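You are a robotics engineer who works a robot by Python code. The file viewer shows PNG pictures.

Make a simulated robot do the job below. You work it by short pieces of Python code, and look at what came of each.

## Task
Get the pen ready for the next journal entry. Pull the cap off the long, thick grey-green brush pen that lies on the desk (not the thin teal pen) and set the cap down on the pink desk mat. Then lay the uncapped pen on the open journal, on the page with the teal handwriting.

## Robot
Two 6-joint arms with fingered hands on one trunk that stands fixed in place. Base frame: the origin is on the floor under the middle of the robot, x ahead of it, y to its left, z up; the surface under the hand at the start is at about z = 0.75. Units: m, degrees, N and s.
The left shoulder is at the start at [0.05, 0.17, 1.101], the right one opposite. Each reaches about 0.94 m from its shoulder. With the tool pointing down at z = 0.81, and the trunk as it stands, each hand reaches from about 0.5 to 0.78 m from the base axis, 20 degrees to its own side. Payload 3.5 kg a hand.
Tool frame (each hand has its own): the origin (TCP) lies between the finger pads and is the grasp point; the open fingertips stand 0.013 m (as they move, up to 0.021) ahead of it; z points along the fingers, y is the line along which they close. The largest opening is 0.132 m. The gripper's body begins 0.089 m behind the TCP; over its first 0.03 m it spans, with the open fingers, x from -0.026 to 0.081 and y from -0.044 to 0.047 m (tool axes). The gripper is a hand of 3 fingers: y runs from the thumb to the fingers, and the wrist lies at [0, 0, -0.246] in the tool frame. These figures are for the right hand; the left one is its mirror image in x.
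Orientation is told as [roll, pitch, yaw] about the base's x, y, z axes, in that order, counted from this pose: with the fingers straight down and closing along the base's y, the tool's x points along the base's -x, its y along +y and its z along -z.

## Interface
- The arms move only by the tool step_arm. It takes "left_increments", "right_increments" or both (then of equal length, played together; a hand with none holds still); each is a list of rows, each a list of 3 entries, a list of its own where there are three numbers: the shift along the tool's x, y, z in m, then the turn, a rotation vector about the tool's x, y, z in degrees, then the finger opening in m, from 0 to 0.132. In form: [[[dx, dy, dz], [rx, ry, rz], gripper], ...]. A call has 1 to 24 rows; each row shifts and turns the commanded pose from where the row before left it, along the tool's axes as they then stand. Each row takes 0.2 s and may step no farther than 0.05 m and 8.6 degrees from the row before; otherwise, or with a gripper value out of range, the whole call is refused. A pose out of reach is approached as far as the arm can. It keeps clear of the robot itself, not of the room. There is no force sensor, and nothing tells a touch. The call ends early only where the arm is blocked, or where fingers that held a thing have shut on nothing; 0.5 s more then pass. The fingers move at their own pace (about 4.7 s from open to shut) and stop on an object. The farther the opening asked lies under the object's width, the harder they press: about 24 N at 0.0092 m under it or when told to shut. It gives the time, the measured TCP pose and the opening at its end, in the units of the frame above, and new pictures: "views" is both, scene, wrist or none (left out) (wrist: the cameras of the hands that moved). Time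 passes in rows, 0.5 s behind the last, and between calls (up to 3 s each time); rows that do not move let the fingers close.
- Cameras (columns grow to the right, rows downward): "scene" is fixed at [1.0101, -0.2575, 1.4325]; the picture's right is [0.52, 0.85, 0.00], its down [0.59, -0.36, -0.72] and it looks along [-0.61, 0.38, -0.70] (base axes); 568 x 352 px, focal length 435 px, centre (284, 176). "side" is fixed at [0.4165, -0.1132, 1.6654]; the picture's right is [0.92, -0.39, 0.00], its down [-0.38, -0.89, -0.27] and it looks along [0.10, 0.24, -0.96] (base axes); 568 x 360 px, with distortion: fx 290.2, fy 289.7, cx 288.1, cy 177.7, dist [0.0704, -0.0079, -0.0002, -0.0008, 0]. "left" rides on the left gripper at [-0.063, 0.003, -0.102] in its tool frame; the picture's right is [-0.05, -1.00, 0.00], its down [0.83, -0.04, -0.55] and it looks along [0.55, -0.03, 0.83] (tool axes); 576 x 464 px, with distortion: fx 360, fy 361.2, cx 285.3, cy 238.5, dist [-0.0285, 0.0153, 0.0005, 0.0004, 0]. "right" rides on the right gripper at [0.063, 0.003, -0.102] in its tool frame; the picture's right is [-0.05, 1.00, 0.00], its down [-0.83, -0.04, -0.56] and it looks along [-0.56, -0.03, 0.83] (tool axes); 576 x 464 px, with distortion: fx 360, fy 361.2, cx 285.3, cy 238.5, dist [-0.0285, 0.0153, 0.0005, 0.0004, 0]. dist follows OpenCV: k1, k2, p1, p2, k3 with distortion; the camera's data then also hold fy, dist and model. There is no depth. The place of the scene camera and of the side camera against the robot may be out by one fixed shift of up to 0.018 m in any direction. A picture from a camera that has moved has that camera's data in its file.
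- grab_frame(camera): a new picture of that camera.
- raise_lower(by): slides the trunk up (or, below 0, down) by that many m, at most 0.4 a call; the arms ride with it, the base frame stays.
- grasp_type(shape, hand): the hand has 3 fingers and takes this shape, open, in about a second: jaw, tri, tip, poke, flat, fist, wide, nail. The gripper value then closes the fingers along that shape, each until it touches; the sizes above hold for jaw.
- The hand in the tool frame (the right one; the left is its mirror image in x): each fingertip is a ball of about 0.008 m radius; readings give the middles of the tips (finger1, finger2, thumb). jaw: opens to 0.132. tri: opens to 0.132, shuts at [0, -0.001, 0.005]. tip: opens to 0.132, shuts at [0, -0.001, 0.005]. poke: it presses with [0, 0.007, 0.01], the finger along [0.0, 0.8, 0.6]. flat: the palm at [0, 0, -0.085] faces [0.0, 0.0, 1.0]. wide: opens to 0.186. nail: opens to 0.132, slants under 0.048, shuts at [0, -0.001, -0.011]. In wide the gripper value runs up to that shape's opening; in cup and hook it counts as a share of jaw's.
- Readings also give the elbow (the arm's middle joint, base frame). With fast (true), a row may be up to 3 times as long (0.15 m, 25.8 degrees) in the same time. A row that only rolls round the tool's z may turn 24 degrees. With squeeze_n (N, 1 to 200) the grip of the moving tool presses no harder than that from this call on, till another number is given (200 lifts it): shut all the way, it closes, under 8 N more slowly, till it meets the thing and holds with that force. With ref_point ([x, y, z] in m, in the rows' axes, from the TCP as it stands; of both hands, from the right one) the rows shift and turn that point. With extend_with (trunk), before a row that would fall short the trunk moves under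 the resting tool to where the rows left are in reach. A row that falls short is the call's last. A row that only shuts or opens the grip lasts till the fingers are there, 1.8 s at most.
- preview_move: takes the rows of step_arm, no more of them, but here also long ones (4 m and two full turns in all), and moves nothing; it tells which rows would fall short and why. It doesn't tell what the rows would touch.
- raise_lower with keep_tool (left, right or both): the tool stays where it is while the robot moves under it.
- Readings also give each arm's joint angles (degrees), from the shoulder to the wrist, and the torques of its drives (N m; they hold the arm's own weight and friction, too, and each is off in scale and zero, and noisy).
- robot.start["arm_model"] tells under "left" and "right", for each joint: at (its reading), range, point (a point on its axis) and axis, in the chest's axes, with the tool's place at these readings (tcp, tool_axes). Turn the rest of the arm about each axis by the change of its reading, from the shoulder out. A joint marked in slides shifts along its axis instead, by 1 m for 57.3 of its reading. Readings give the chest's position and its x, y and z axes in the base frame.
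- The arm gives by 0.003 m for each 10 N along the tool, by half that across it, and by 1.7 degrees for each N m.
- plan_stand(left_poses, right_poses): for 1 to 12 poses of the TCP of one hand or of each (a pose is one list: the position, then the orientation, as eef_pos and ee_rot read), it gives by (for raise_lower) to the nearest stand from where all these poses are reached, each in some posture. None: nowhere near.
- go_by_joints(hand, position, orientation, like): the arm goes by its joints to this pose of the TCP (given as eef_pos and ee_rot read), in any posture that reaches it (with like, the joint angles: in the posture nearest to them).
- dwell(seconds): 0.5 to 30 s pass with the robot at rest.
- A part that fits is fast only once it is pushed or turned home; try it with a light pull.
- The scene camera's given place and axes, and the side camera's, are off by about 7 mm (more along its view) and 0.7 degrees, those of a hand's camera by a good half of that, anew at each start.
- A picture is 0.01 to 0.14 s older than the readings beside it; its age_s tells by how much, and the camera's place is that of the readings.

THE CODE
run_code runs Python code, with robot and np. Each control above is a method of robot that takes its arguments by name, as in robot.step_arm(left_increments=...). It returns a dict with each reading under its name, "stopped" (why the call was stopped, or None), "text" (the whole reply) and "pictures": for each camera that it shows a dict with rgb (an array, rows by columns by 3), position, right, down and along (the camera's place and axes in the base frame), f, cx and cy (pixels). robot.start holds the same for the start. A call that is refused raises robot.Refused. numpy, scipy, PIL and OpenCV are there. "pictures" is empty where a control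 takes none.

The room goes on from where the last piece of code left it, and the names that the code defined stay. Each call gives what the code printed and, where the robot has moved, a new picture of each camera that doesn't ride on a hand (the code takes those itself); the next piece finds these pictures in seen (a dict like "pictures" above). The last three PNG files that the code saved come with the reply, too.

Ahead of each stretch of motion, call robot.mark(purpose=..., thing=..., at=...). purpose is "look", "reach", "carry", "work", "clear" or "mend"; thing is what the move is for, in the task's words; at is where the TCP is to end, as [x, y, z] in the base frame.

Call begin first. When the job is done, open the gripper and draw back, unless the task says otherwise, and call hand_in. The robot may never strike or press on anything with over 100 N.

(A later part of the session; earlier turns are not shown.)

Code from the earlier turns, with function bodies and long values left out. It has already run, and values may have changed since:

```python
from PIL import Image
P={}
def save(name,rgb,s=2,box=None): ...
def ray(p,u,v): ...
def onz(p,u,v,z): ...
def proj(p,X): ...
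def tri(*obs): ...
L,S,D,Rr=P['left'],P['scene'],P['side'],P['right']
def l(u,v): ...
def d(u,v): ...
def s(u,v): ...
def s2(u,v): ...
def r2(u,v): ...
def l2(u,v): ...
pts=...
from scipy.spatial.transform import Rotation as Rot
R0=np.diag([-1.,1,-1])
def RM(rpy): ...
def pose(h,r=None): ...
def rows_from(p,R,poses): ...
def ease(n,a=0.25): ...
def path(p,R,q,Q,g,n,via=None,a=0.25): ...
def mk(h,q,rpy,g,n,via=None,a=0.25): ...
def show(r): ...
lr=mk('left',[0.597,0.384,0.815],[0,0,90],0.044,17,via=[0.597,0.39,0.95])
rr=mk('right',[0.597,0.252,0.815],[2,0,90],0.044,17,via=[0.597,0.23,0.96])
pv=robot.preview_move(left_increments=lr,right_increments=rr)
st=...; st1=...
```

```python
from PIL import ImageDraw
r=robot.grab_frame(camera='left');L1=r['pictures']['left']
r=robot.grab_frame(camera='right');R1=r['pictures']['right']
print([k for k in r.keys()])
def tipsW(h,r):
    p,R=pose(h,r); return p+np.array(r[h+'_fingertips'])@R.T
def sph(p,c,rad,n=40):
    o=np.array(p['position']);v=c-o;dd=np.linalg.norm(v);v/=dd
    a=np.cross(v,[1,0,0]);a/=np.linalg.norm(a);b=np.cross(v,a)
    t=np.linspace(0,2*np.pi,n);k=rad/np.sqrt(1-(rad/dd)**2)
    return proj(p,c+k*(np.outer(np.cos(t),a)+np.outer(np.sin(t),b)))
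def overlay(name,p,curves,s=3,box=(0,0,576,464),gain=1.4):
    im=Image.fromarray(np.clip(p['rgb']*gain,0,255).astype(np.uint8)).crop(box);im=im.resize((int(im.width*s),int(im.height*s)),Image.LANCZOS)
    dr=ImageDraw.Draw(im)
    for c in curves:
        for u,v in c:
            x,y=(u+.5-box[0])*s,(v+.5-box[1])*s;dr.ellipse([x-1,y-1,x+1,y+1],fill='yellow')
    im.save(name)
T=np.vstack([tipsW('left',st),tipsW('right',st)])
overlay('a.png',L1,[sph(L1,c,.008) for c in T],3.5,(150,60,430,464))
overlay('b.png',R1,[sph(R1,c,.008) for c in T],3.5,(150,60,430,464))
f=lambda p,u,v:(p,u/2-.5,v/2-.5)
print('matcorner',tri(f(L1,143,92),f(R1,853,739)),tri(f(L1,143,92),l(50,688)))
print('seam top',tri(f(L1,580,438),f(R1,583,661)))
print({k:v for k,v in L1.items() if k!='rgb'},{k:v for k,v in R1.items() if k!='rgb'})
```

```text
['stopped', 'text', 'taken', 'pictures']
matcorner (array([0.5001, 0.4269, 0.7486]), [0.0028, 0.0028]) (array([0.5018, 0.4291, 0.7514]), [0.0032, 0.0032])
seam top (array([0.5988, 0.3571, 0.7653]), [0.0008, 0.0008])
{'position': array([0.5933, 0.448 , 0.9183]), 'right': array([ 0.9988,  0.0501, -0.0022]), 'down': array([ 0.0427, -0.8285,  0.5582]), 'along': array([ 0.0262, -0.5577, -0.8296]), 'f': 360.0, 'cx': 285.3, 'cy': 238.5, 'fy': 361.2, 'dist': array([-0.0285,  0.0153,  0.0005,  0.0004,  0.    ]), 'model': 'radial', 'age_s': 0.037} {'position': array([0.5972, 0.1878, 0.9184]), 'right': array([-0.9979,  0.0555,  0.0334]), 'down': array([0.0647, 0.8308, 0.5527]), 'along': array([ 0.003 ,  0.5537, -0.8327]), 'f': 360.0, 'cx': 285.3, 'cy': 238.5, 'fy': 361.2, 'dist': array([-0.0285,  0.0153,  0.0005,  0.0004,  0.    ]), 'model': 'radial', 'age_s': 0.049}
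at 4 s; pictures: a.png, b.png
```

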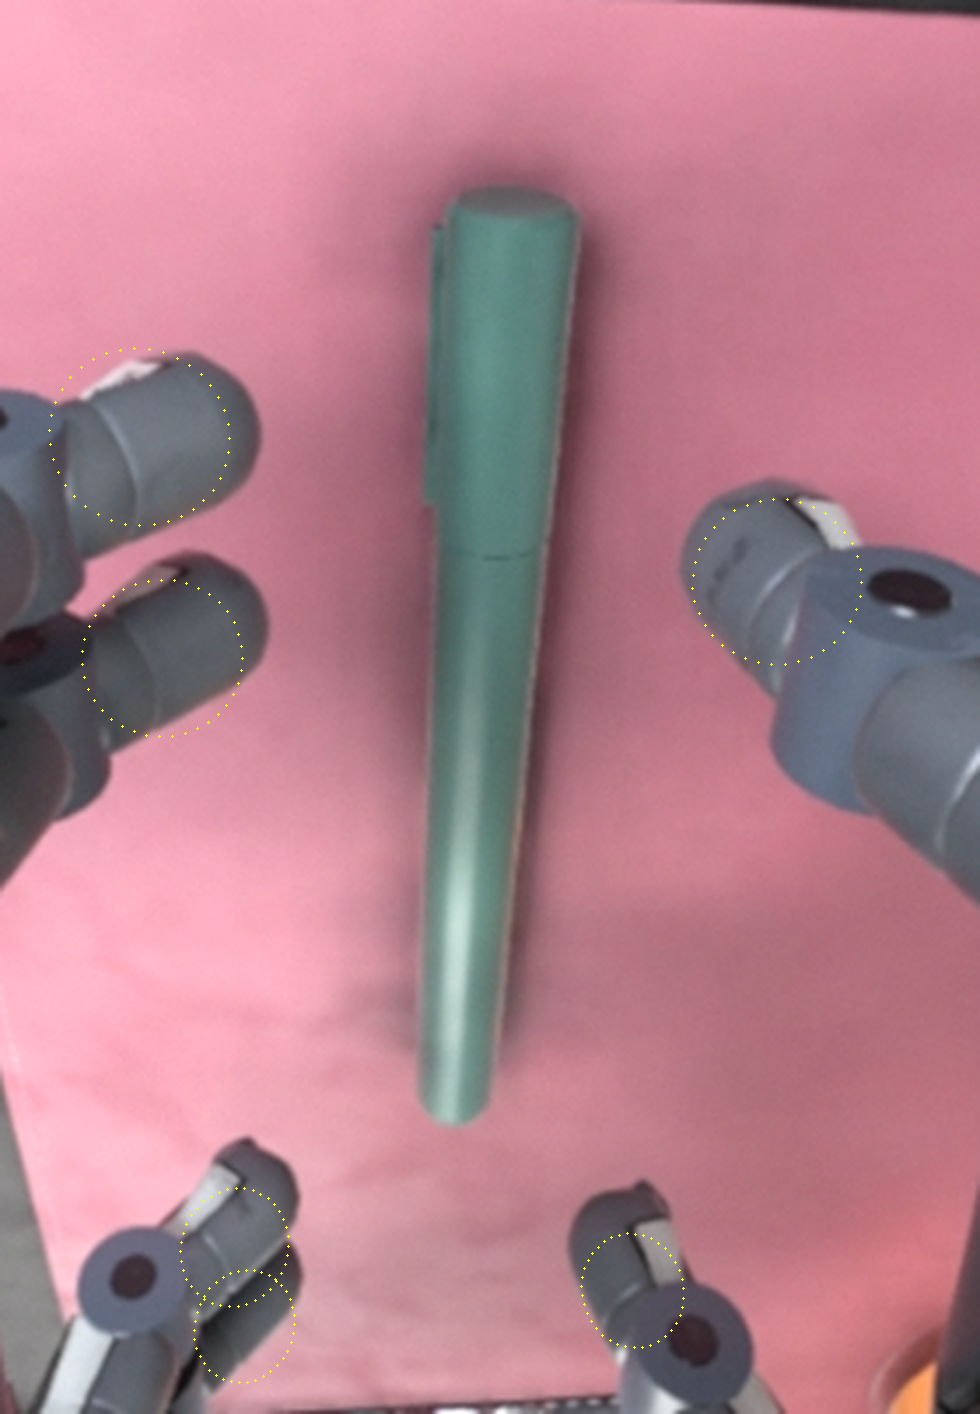

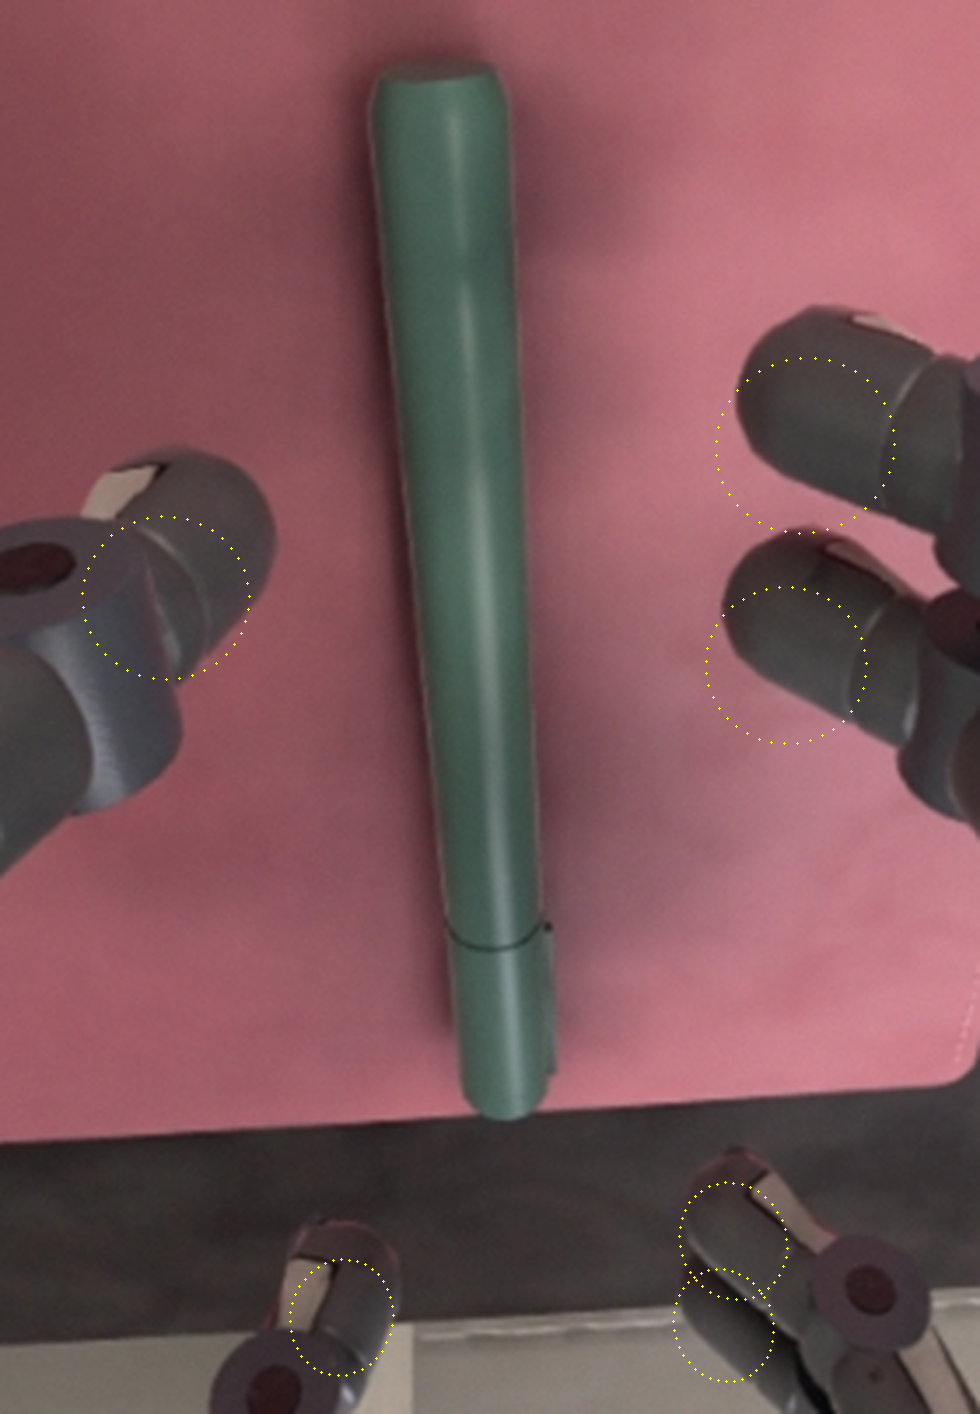

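```python
from scipy.ndimage import map_coordinates, gaussian_filter
from scipy.optimize import least_squares
def edge(p,u,v,n,w=5,ch='rg'):
    a=p['rgb'].astype(float)
    im=(a[...,0]-a[...,1])/(a[...,0]+a[...,1]+10) if ch=='rg' else a[...,0]
    im=gaussian_filter(im,0.8)
    n=np.array(n,float);n/=np.linalg.norm(n);t=np.arange(-w,w+.01,.1)
    val=map_coordinates(im,[v+t*n[1],u+t*n[0]],order=3,mode='nearest')
    g=np.abs(np.gradient(val));i=np.argmax(g)
    return np.array([u,v])+t[i]*n
def seg(p,a,b,n=10,w=4,ch='R',sc=2):
    a=np.array(a)/sc-.5;b=np.array(b)/sc-.5;dv=b-a
    return np.array([edge(p,*(a+dv*t),[-dv[1],dv[0]],w,ch) for t in np.linspace(0,1,n)])
def arc(p,c,r,a0,a1,n=8,ch='rg',w=4):
    c=np.array(c)/2-.5;r=r/2
    return np.array([edge(p,*(c+r*np.array([np.cos(t),-np.sin(t)])),[np.cos(t),-np.sin(t)],w,ch) for t in np.radians(np.linspace(a0,a1,n))])
IM={'L0':(L,'left',robot.start),'R0':(Rr,'right',robot.start),'L1':(L1,'left',st1),'R1':(R1,'right',st1)}
OB=[('L0','near',seg(L,(490,277),(1140,312))),('L0','lft',seg(L,(451,10),(458,255))),
('L1','near',seg(L1,(153,140),(210,365))),('L1','near',seg(L1,(290,690),(334,870))),('L1','lft',seg(L1,(190,94),(1130,147),16)),
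('R1','near',seg(R1,(1045,15),(972,305))),('R1','near',seg(R1,(880,650),(860,725),4)),('R1','lft',seg(R1,(280,774),(540,759))),('R1','lft',seg(R1,(630,753),(830,742))),
('L0','pen',seg(L,(630,87),(890,102),ch='rg')),('L0','pen',seg(L,(630,44),(890,61),ch='rg')),
('L1','pen',seg(L1,(550,450),(540,725),ch='rg')),('L1','pen',seg(L1,(611,450),(583,725),ch='rg')),
('R1','pen',seg(R1,(513,210),(554,630),ch='rg')),('R1','pen',seg(R1,(593,210),(609,630),ch='rg')),
('L1',('left',0),arc(L1,(402,367),46,-60,80)),('L1',('left',1),arc(L1,(411,477),42,-60,80)),('L1',('left',2),arc(L1,(735,441),46,100,220)),
('R1',('right',0),arc(R1,(769,343),47,110,240)),('R1',('right',1),arc(R1,(757,465),43,110,240)),('R1',('right',2),arc(R1,(410,425),48,-40,80)),
('L1',('right',1),arc(L1,(442,802),29,-10,60,4)),('L1',('right',2),arc(L1,(655,829),30,100,200,5)),
('R1',('left',1),arc(R1,(720,808),28,120,220,5,'R',3)),('R1',('left',2),arc(R1,(498,847),29,-20,70,5,'R',3)),
('R0',('right',0),arc(Rr,(1047,335),51,110,230)),('R0',('right',2),arc(Rr,(160,440),50,-30,80))]
for nm,k in zip('abc',['L1','R1','L0']): overlay(nm+'.png',IM[k][0],[o[2] for o in OB if o[0]==k],2.4)
def camcorr(p,Rt,x,e=np.zeros(6)):
    q=dict(p);dR=Rot.from_rotvec(Rt@(x[3:6]+e[3:6])).as_matrix()
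    q['position']=np.array(p['position'])+Rt@(x[:3]+e[:3])
    for k in('right','down','along'): q[k]=dR@np.array(p[k])
    return q
def rays(p,uv): return np.array(p['position']),np.array([ray(p,*w)[1] for w in uv])
def res(x,usetips=True):
    cam={'left':x[0:6],'right':x[6:12]};zm,xn,an,yl,al,px,pa,pr,tr=x[12:21];E=x[21:45].reshape(4,6)
    out=[x[0:3]/.003,x[3:6]/.006,x[6:9]/.003,x[9:12]/.006,(E[:,:3]/.0004).ravel(),(E[:,3:]/.002).ravel(),[(tr-.008)/.0005]]
    C={k:camcorr(v[0],pose(v[1],v[2])[1],cam[v[1]],E[i]) for i,(k,v) in enumerate(IM.items())}
    for k,t,uv in OB:
        o,r=rays(C[k],uv);w=np.sqrt(3/len(uv))
        if t in('near','lft','pen'):
            a,dv,rad={'near':([xn,.35,zm],[an,1,0],0),'lft':([.6,yl,zm],[1,al,0],0),'pen':([px,.31,zm+pr],[pa,1,0],pr)}[t]
            n=np.cross(r,dv);n/=np.linalg.norm(n,axis=1)[:,None];dd=n@(np.array(a)-o)
            rng=(zm-o[2])/r[:,2]
            out.append(w*((np.abs(dd)-rad) if rad else dd)/rng*360/0.7)
        elif usetips:
            c=tipsW(t[0],IM[k][2])[t[1]];dd=np.linalg.norm(np.cross(r,c-o),axis=1)
            out.append(w*(dd-tr)/.0006)
    for k,uv in (('L1',(290,218.5)),('R1',(290.5,331)),('L0',(307.5,31.5))):
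        out.append((proj(C[k],np.array([px+pa*.048,x[45],zm+2*pr]))[0]-uv)[[0] if k=='L0' else [1]]/.7)
    return np.concatenate(out)
x0=np.zeros(46);x0[12:21]=[.751,.5,0,.427,0,.598,0,.008,.008];x0[45]=.358
for ut in(False,True):
    so=least_squares(res,x0,args=(ut,),x_scale=.001);x=so.x;sd=np.sqrt(np.diag(np.linalg.inv(so.jac.T@so.jac)))
    print(ut,so.cost,'\ncamL',x[:6],'camR',x[6:12],'\n',x[12:21],x[45],'\nsd',sd[12:21])
CAL={'left':x[:6].copy(),'right':x[6:12].copy()}
```

```text
False 12.353635127564917 
camL [-0.0043 -0.0001 -0.004   0.0021  0.0001 -0.0011] camR [-0.002  -0.0017  0.004   0.0046 -0.0092  0.0026] 
 [0.748  0.5005 0.0008 0.4309 0.0014 0.6009 0.0029 0.0083 0.008 ] 0.3589305832786908 
sd [0.0027 0.0012 0.0048 0.0009 0.0055 0.001  0.0052 0.0001 0.0005]
True 36.39063890101342 
camL [-0.0033  0.0011 -0.0083  0.0044 -0.0006 -0.0075] camR [-0.0029 -0.0017 -0.001   0.0043 -0.0045 -0.0064] 
 [ 0.7535  0.5007 -0.0057  0.4302  0.0083  0.6007 -0.0052  0.0083  0.0082] 0.3587641868941377 
sd [0.0006 0.0005 0.0026 0.0005 0.0037 0.0002 0.0034 0.0001 0.0002]
at 4 s; pictures: a.png, b.png, c.png
```

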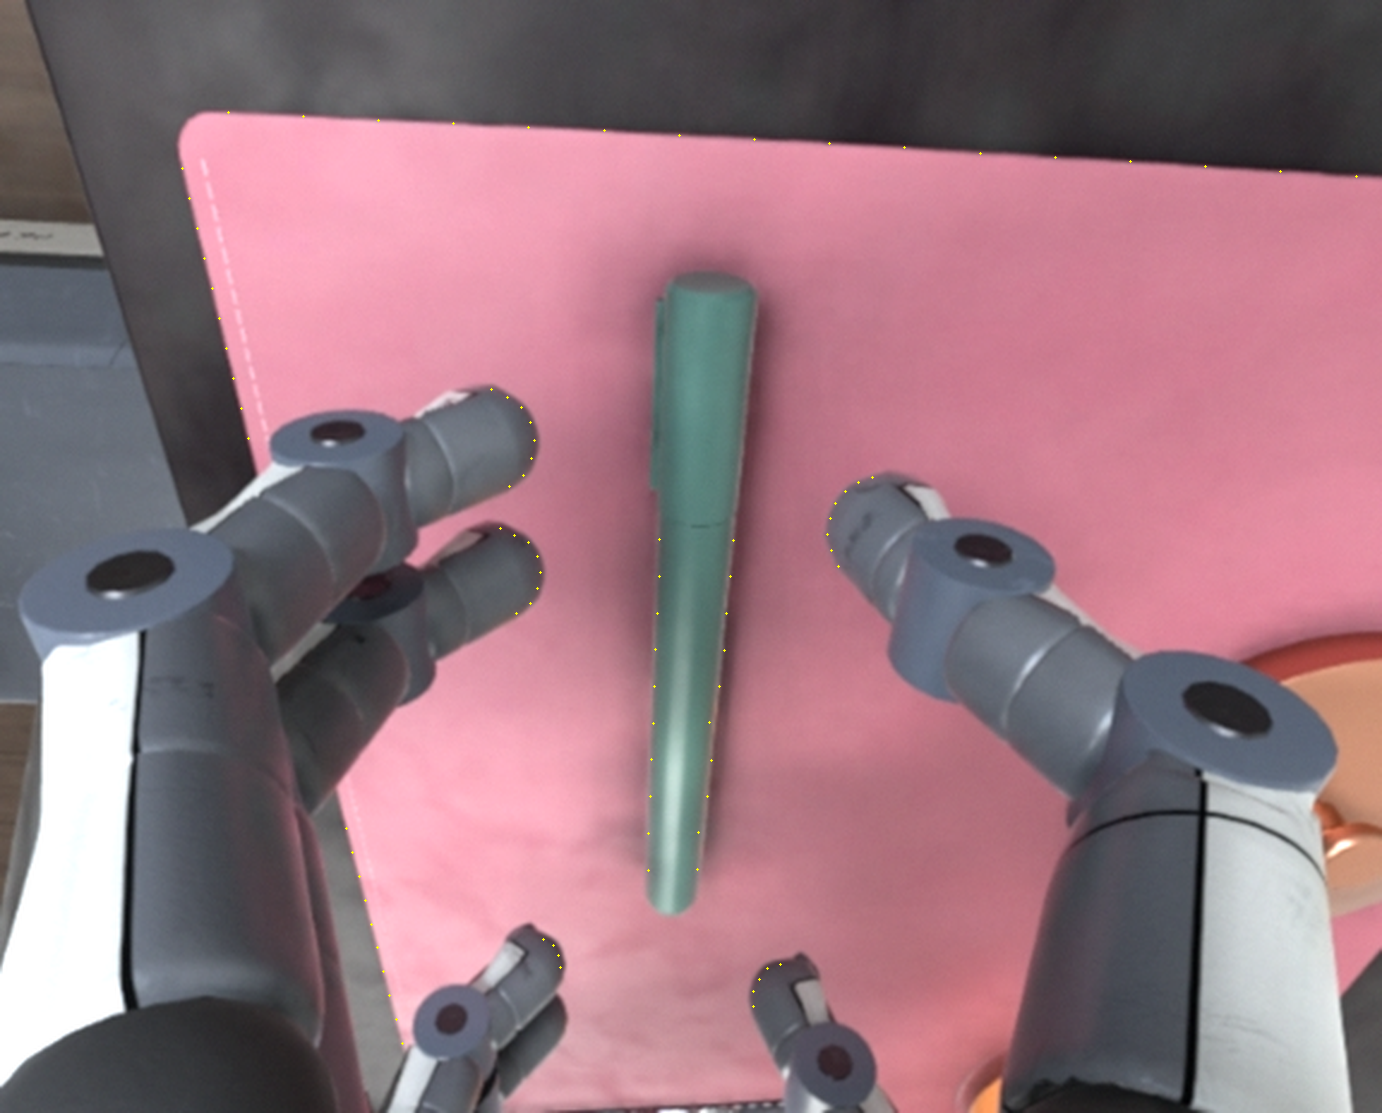

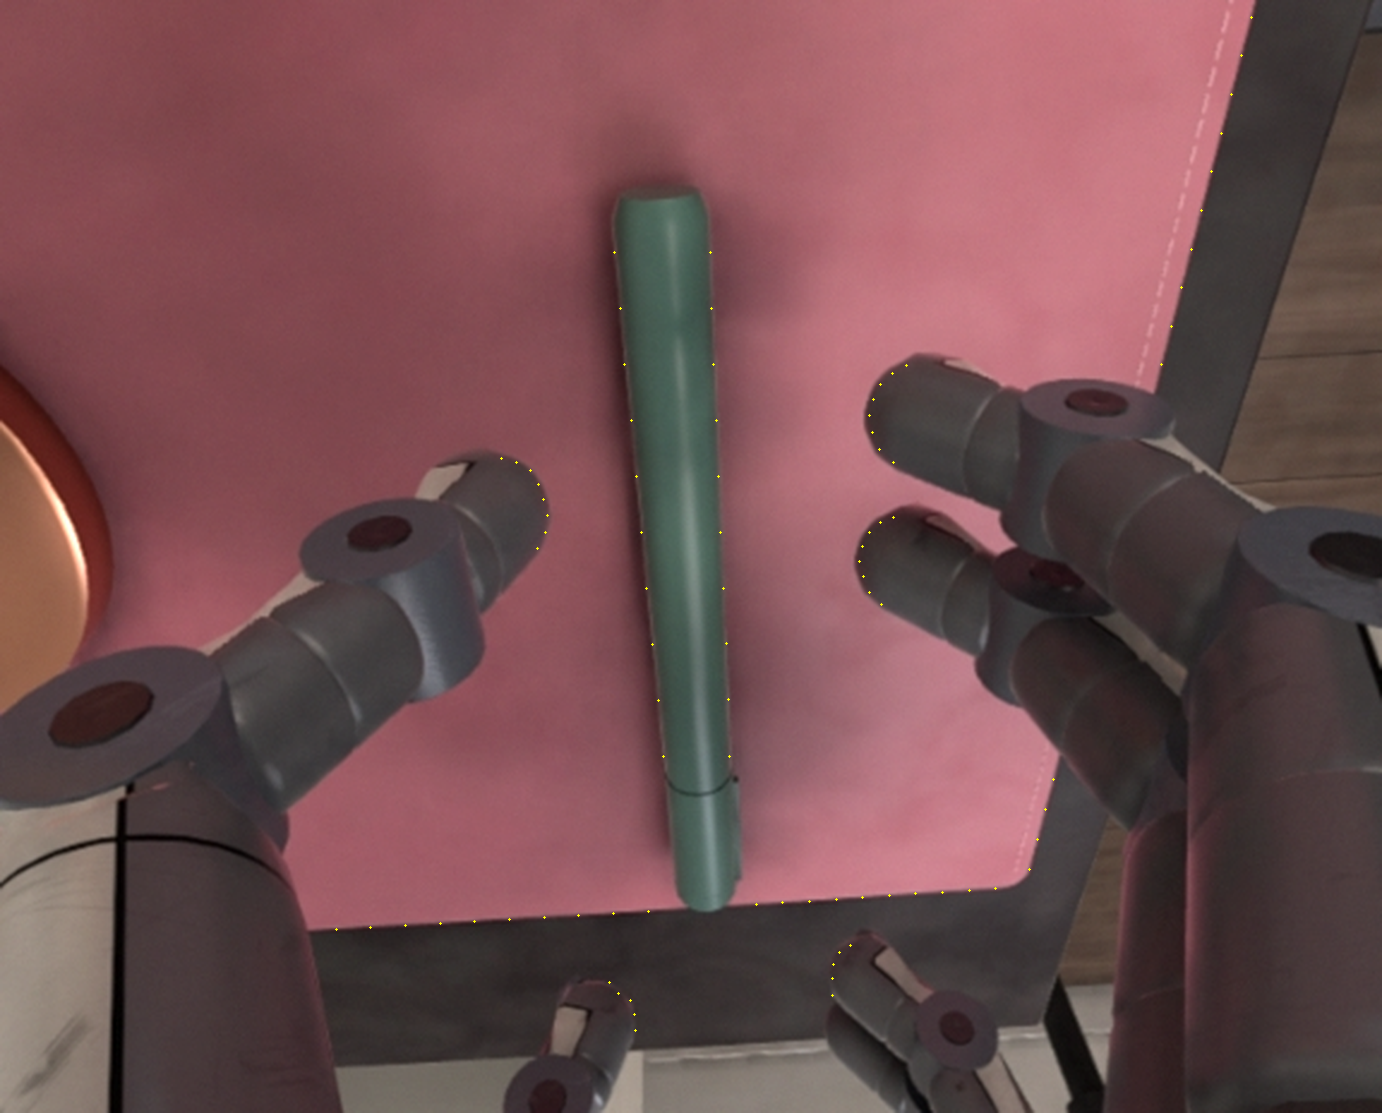

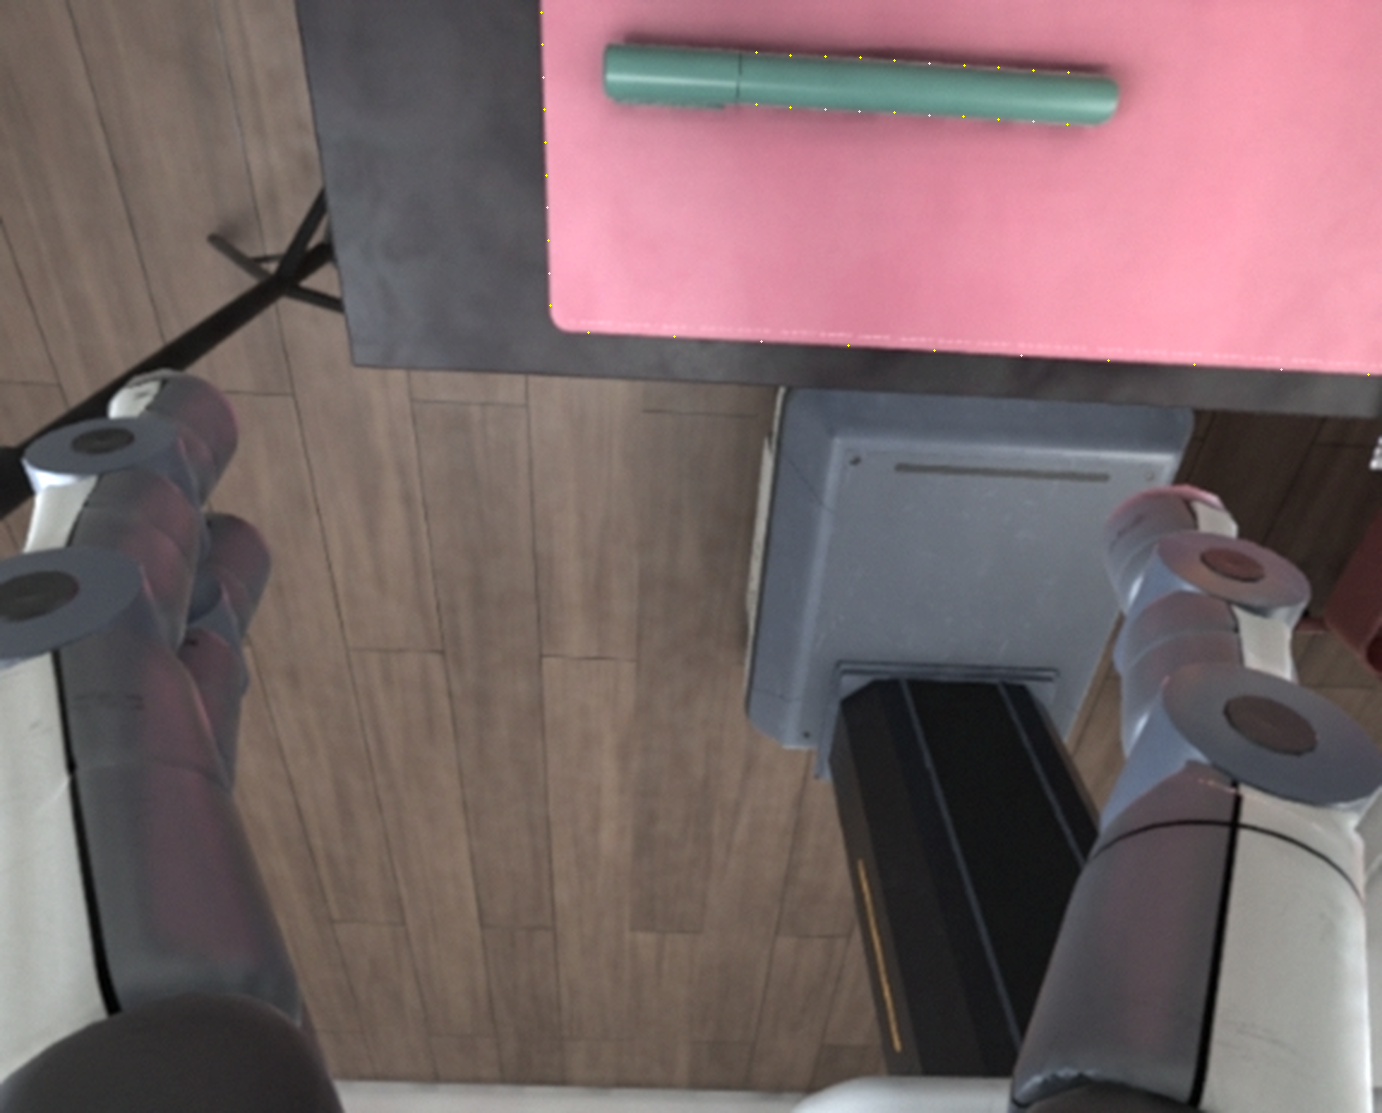

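```python
lr=mk('left',[0.599,0.385,0.7668],[1.2,0,90],0.028,6,via=[0.599,0.385,0.795],a=.4)
rr=mk('right',[0.6005,0.252,0.7670],[0.6,-2,90],0.028,6,via=[0.6005,0.252,0.795],a=.4)
pv=robot.preview_move(left_increments=lr,right_increments=rr);print(pv['text'])
if pv['text'].startswith('every'):
    robot.mark(purpose='reach',thing='grey-green brush pen (barrel with the right hand, cap with the left)',at=[0.6005,0.252,0.767])
    st=robot.step_arm(left_increments=lr,right_increments=rr,views='wrist');show(st)
    L2,R2=st['pictures']['left'],st['pictures']['right'];st2=st
    save('a.png',L2['rgb'],2);save('b.png',R2['rgb'],2)
```

```text
every row is in reach
left fingertips at the last pose, as now bent (base frame): [[0.571, 0.396, 0.761], [0.571, 0.372, 0.761], [0.632, 0.384, 0.761]]
right fingertips at the last pose, as now bent (base frame): [[0.57, 0.24, 0.761], [0.57, 0.264, 0.762], [0.631, 0.252, 0.762]]
stopped: None t 6.7
left [0.6012, 0.3837, 0.767] [0.9, -0.1, 90.2] gap 0.0271 
  tips [[-0.0116, 0.0216, 0.0064], [0.0118, 0.0217, 0.006], [-0.0002, -0.0228, 0.004]] 
  q [21.0, 81.7, 0.0, 10.3, -0.3, -82.4, 159.2] 
  tau [-0.11, 7.4, -0.09, -5.64, 0.12, -0.36, 0.02]
right [0.5993, 0.2505, 0.7659] [0.7, -2.0, 90.0] gap 0.0271 
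  tips [[0.0123, 0.0223, 0.006], [-0.0122, 0.0222, 0.0057], [0.0001, -0.0232, 0.0043]] 
  q [-36.8, 82.8, 0.0, 15.7, 2.0, -82.1, -143.6] 
  tau [0.58, 13.19, -1.48, -0.17, 0.23, -0.42, -0.18]
chest [0.0013, 0.0007, 1.1004]
at 7 s; pictures: scene, side, a.png, b.png
```

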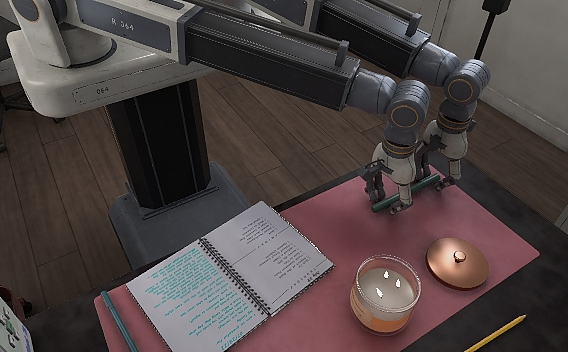

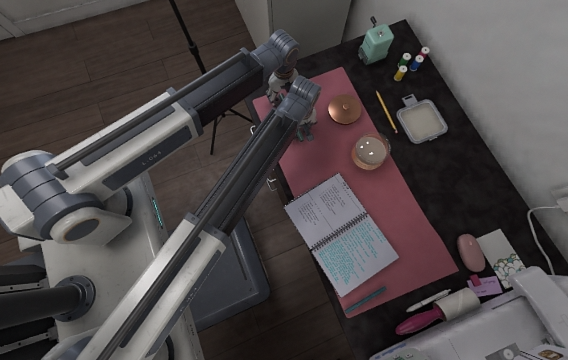

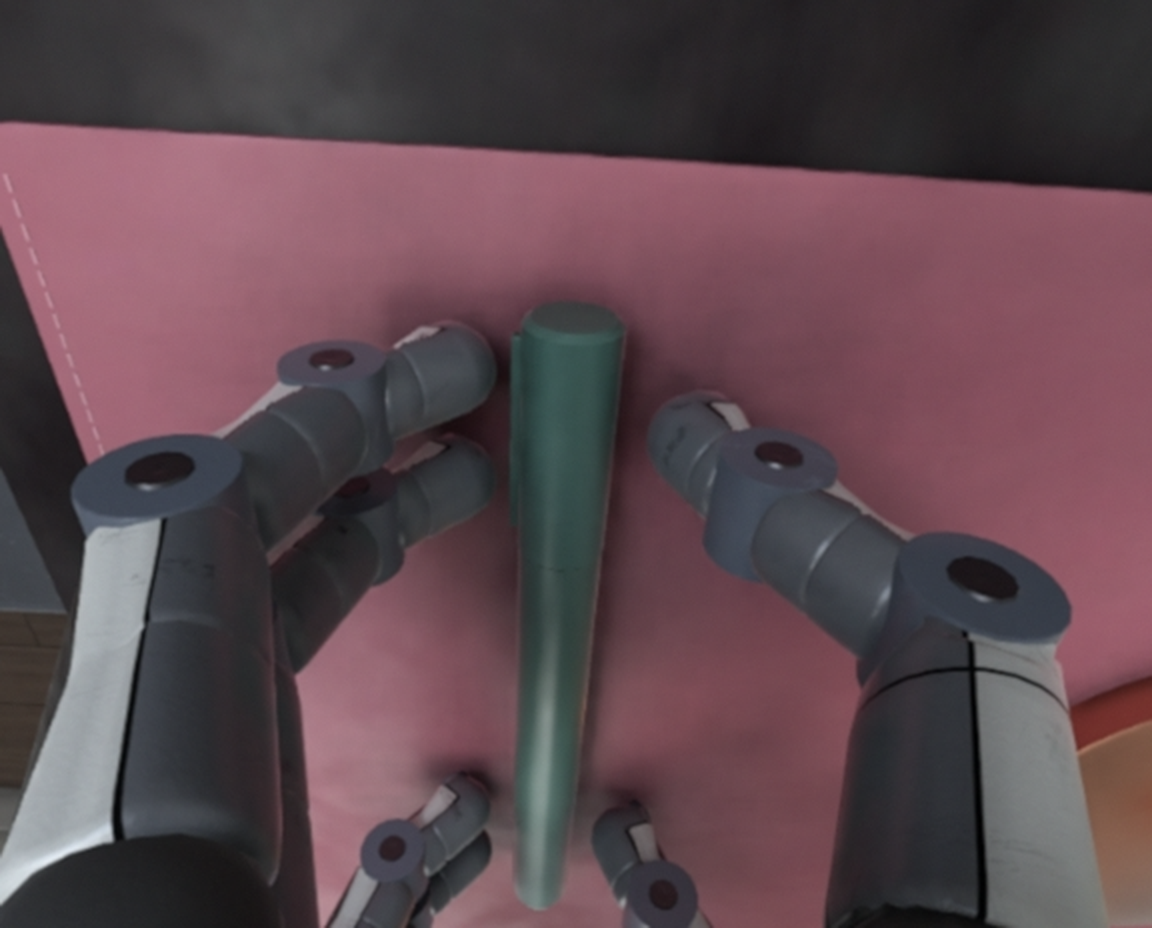

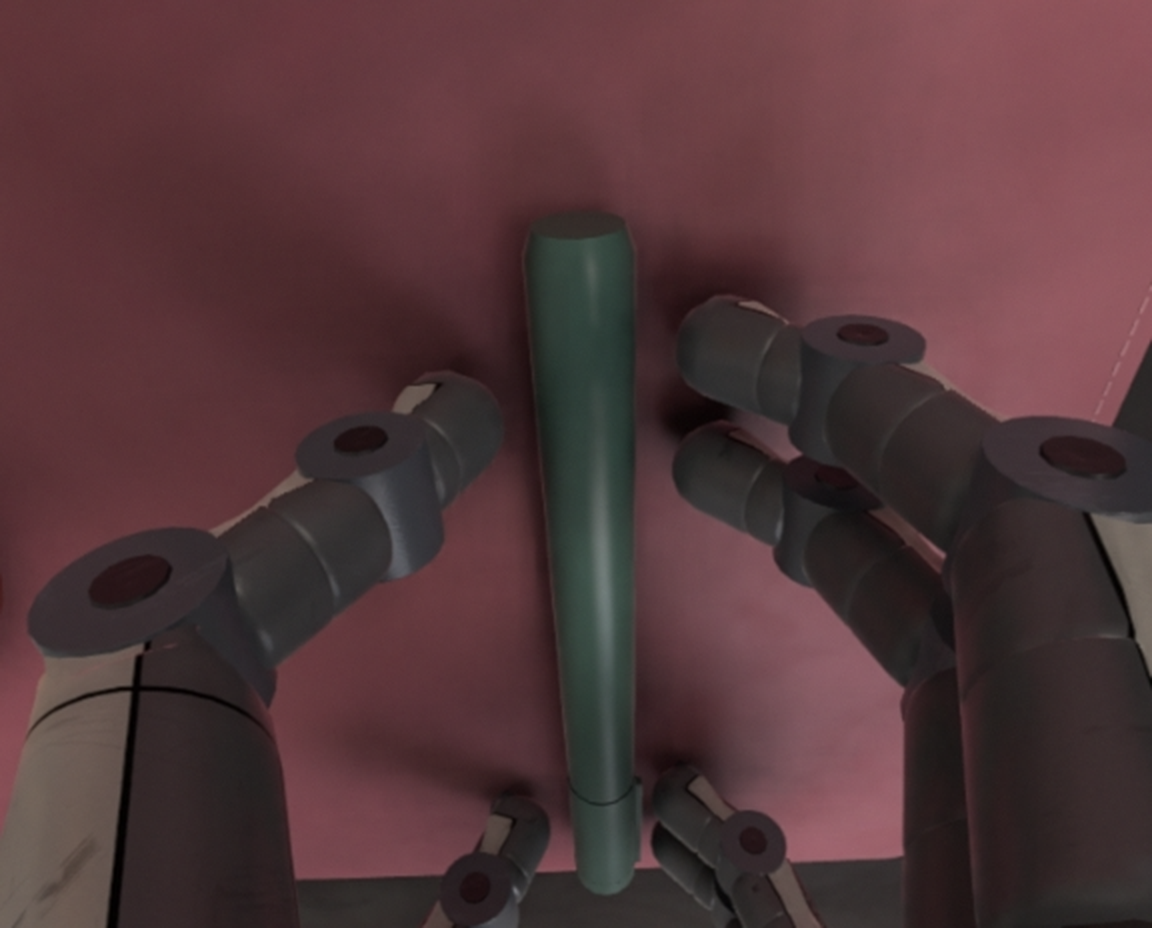

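```python
IM.update({'L2':(L2,'left',st2),'R2':(R2,'right',st2)})
OB=[o for o in OB if o[0][1]!='2']+[
('L2','lft',seg(L2,(40,124),(1130,193),16)),('L2','near',seg(L2,(8,250),(70,460))),
('R2','lft',seg(R2,(310,880),(430,876),5)),('R2','lft',seg(R2,(800,862),(885,858),5)),
('L2','pen',seg(L2,(520,580),(514,870),ch='rg')),('L2','pen',seg(L2,(599,580),(567,870),ch='rg')),
('R2','pen',seg(R2,(526,290),(568,760),ch='rg')),('R2','pen',seg(R2,(636,290),(635,760),ch='rg')),
('L2',('left',0),arc(L2,(450,367),46,-60,80)),('L2',('left',1),arc(L2,(454,477),42,-60,80)),('L2',('left',2),arc(L2,(693,437),46,100,220)),
('R2',('right',0),arc(R2,(724,343),47,110,240)),('R2',('right',1),arc(R2,(716,465),43,150,240)),('R2',('right',2),arc(R2,(455,421),48,-40,70)),
('L2',('right',1),arc(L2,(462,803),28,-10,60,4)),('L2',('right',2),arc(L2,(621,834),29,120,200,5)),
('R2',('left',1),arc(R2,(681,794),28,140,220,5,'rg',3)),('R2',('left',2),arc(R2,(520,826),29,-20,70,5,'rg',3))]
keys=list(IM)
def res2(x):
    cam={'left':x[0:6],'right':x[6:12]};zm,xn,an,yl,al,px,pa,pr,tr=x[12:21];E=x[24:].reshape(-1,6)
    out=[x[0:3]/.003,x[3:6]/.006,x[6:9]/.003,x[9:12]/.006,(E[:,:3]/.001).ravel(),(E[:,3:]/.002).ravel(),[(tr-.008)/.0005,x[22]/.001,x[23]/.001]]
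    C={k:camcorr(v[0],pose(v[1],v[2])[1],cam[v[1]],E[i]) for i,(k,v) in enumerate(IM.items())}
    for k,t,uv in OB:
        o,r=rays(C[k],uv);w=np.sqrt(3/len(uv))
        if t in('near','lft','pen'):
            a,dv,rad={'near':([xn,.35,zm],[an,1,0],0),'lft':([.6,yl,zm],[1,al,0],0),'pen':([px,.31,zm+pr],[pa,1,0],pr)}[t]
            n=np.cross(r,dv);n/=np.linalg.norm(n,axis=1)[:,None];dd=n@(np.array(a)-o)
            out.append(w*((np.abs(dd)-rad) if rad else dd)/((zm-o[2])/r[:,2])*360/0.7)
        else:
            c=tipc(x,t[0],k[1])[t[1]];dd=np.linalg.norm(np.cross(r,c-o),axis=1)
            out.append(w*(dd-tr)/.0006)
    for k,uv in (('L1',(290,218.5)),('R1',(290.5,331)),('L0',(307.5,31.5)),('L2',(279,284)),('R2',(300,401.5))):
        out.append((proj(C[k],np.array([px+pa*.048,x[21],zm+2*pr]))[0]-uv)[[0] if k=='L0' else [1]]/.7)
    return np.concatenate(out)
def tipc(x,h,i):
    k=h[0].upper()+i;e=x[24:].reshape(-1,6)[keys.index(k)];r=IM[k][2];R=pose(h,r)[1]
    return tipsW(h,r)+(e[:3]+np.array([[0,-x[22],x[23]],[0,-x[22],x[23]],[0,x[22],x[23]]]))@R.T
x0=np.zeros(24+36);x0[:21]=x[:21];x0[21]=.3588
so=least_squares(res2,x0,x_scale=.001);x2=so.x;sd=np.sqrt(np.diag(np.linalg.inv(so.jac.T@so.jac)))
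print(so.cost,'\ncamL',x2[:6],'camR',x2[6:12],'\n',x2[12:24],'\nsd',sd[12:24],'\n',x2[24:].reshape(-1,6))
print(tipc(x2,'left','2'),tipc(x2,'right','2'),'axis z',x2[12]+x2[19])
CAL={'left':x2[:6].copy(),'right':x2[6:12].copy()}
```

```text
91.38360875354911 
camL [-0.0037  0.0005 -0.0083  0.0019 -0.0032 -0.004 ] camR [-0.0017 -0.0019 -0.0002  0.0031 -0.0091 -0.0014] 
 [ 0.7515  0.5002 -0.0023  0.4314  0.0047  0.6007  0.0013  0.0084  0.0085
  0.3592 -0.0006  0.0009] 
sd [0.0012 0.0007 0.0035 0.0007 0.0037 0.0005 0.0034 0.0001 0.0003 0.0006
 0.0003 0.0009] 
 [[ 0.0005 -0.0004 -0.0001  0.0007  0.0007  0.0003]
 [ 0.      0.     -0.     -0.0035  0.002  -0.0026]
 [-0.0007 -0.0005  0.0005 -0.0027  0.0015  0.0011]
 [ 0.0006  0.0002  0.001   0.002  -0.0046  0.0012]
 [-0.0018  0.0002 -0.0007  0.0022 -0.0026 -0.0018]
 [ 0.0015 -0.0004 -0.0007  0.0019  0.0016  0.0012]]
[[0.5786 0.397  0.7608]
 [0.5786 0.3736 0.7612]
 [0.6243 0.3858 0.7625]] [[0.5767 0.2369 0.7595]
 [0.5768 0.2614 0.7607]
 [0.6234 0.249  0.7611]] axis z 0.7598279700359806
at 7 s; pictures: none, as the robot has not moved
```

```python
def wrow(h,dw,g,rw=(0,0,0)):
    R=pose(h)[1];return [(R.T@np.array(dw,float)).tolist(),(R.T@np.array(rw,float)).tolist(),g]
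Z=(0,0,0)
lr=[wrow('left',(-.0006,0,-.0006),.028)]*2+[wrow('left',Z,0)]*2
rr=[wrow('right',(.0004,0,-.0002),0)]*2+[wrow('right',Z,0)]*2
robot.mark(purpose='reach',thing='grey-green brush pen: close on barrel and cap',at=[0.6005,0.251,0.766])
st=robot.step_arm(left_increments=lr,right_increments=rr,views='wrist');show(st)
L3,R3=st['pictures']['left'],st['pictures']['right'];st3=st
save('a.png',L3['rgb'],2);save('b.png',R3['rgb'],2)
```

```text
stopped: None t 9.2
left [0.6008, 0.3837, 0.7666] [0.7, 0.0, 90.2] gap 0.0147 
  tips [[-0.0125, 0.0129, 0.0051], [0.0119, 0.0134, 0.0053], [0.0004, -0.0165, 0.0035]] 
  q [21.1, 81.6, 0.0, 10.2, -0.3, -82.2, 159.1] 
  tau [0.57, 7.26, -0.41, -5.75, -0.26, -0.78, 0.11]
right [0.601, 0.252, 0.7674] [0.7, -2.0, 89.9] gap 0.0103 
  tips [[0.0111, 0.0129, 0.0048], [-0.0119, 0.0137, 0.0045], [-0.0002, -0.0136, 0.0039]] 
  q [-36.7, 82.8, 0.0, 15.7, 2.0, -82.2, -143.6] 
  tau [1.02, 13.74, -1.08, -0.39, 0.33, -0.25, -0.22]
chest [0.0013, 0.0006, 1.1003]
at 9 s; pictures: scene, side, a.png, b.png
```

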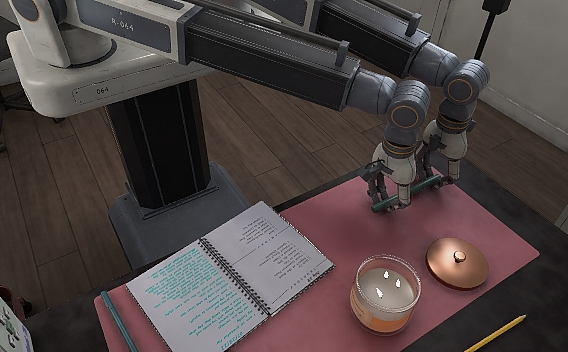

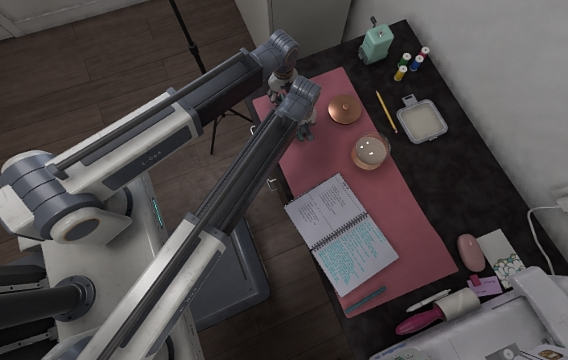

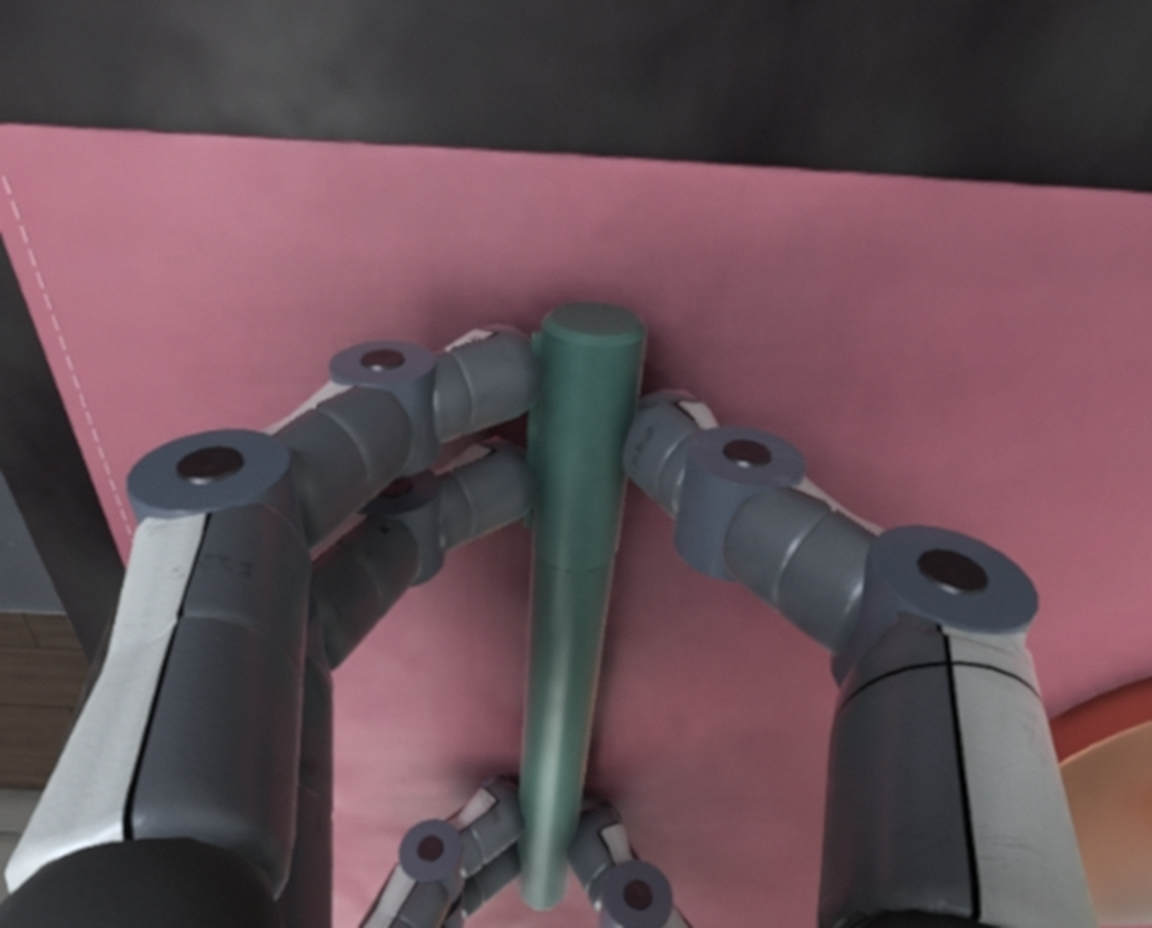

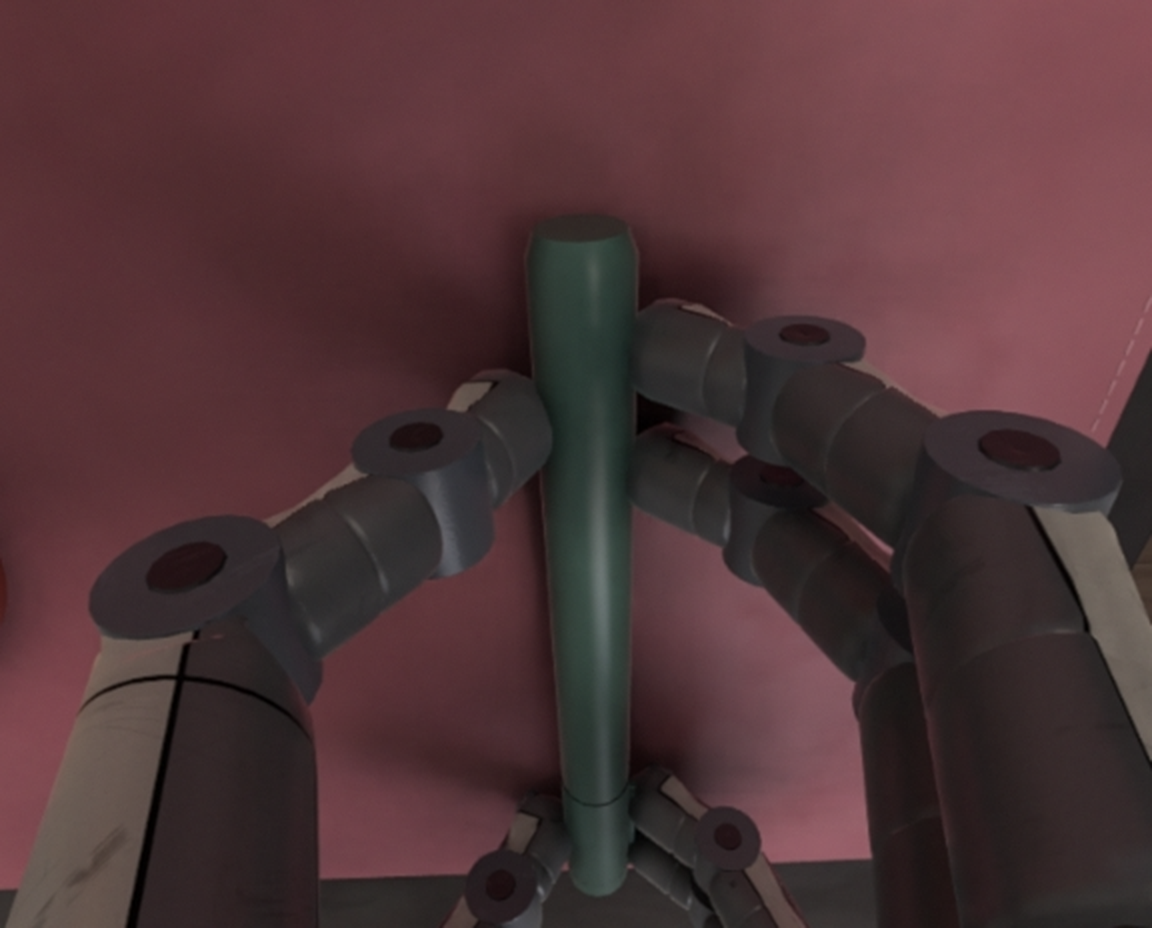

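```python
def rel(h,dw,g,n,via=None,a=.4):
    p,R=pose(h);return rows_from(p,R,path(p,R,p+np.array(dw),R,g,n,None if via is None else p+np.array(via),a))
dw=[0,-.035,.022]
robot.mark(purpose='carry',thing='grey-green brush pen, lifted to pull the cap',at=(pose('right')[0]+dw).tolist())
st=robot.step_arm(left_increments=rel('left',dw,0,6,via=[0,0,.02]),right_increments=rel('right',dw,0,6,via=[0,0,.02]),views='wrist');show(st)
L4,R4=st['pictures']['left'],st['pictures']['right'];st4=st
save('a.png',L4['rgb'],2);save('b.png',R4['rgb'],2)
```

```text
stopped: None t 10.9
left [0.5992, 0.3491, 0.7871] [1.1, 0.1, 90.2] gap 0.0148 
  tips [[-0.0125, 0.0129, 0.0051], [0.0119, 0.0134, 0.0053], [0.0004, -0.0165, 0.0035]] 
  q [17.8, 83.4, 0.0, 9.4, -0.3, -84.4, 162.4] 
  tau [1.02, 8.8, -0.57, -3.67, -0.25, -0.05, -0.1]
right [0.6009, 0.2159, 0.789] [0.7, -2.1, 90.1] gap 0.0102 
  tips [[0.0111, 0.0129, 0.0048], [-0.0119, 0.0137, 0.0045], [-0.0002, -0.0136, 0.0039]] 
  q [-34.2, 84.4, 0.0, 14.5, 2.1, -83.9, -146.2] 
  tau [1.43, 14.13, -1.35, 0.27, -0.09, -0.19, -0.28]
chest [0.0015, 0.0007, 1.1003]
at 11 s; pictures: scene, side, a.png, b.png
```

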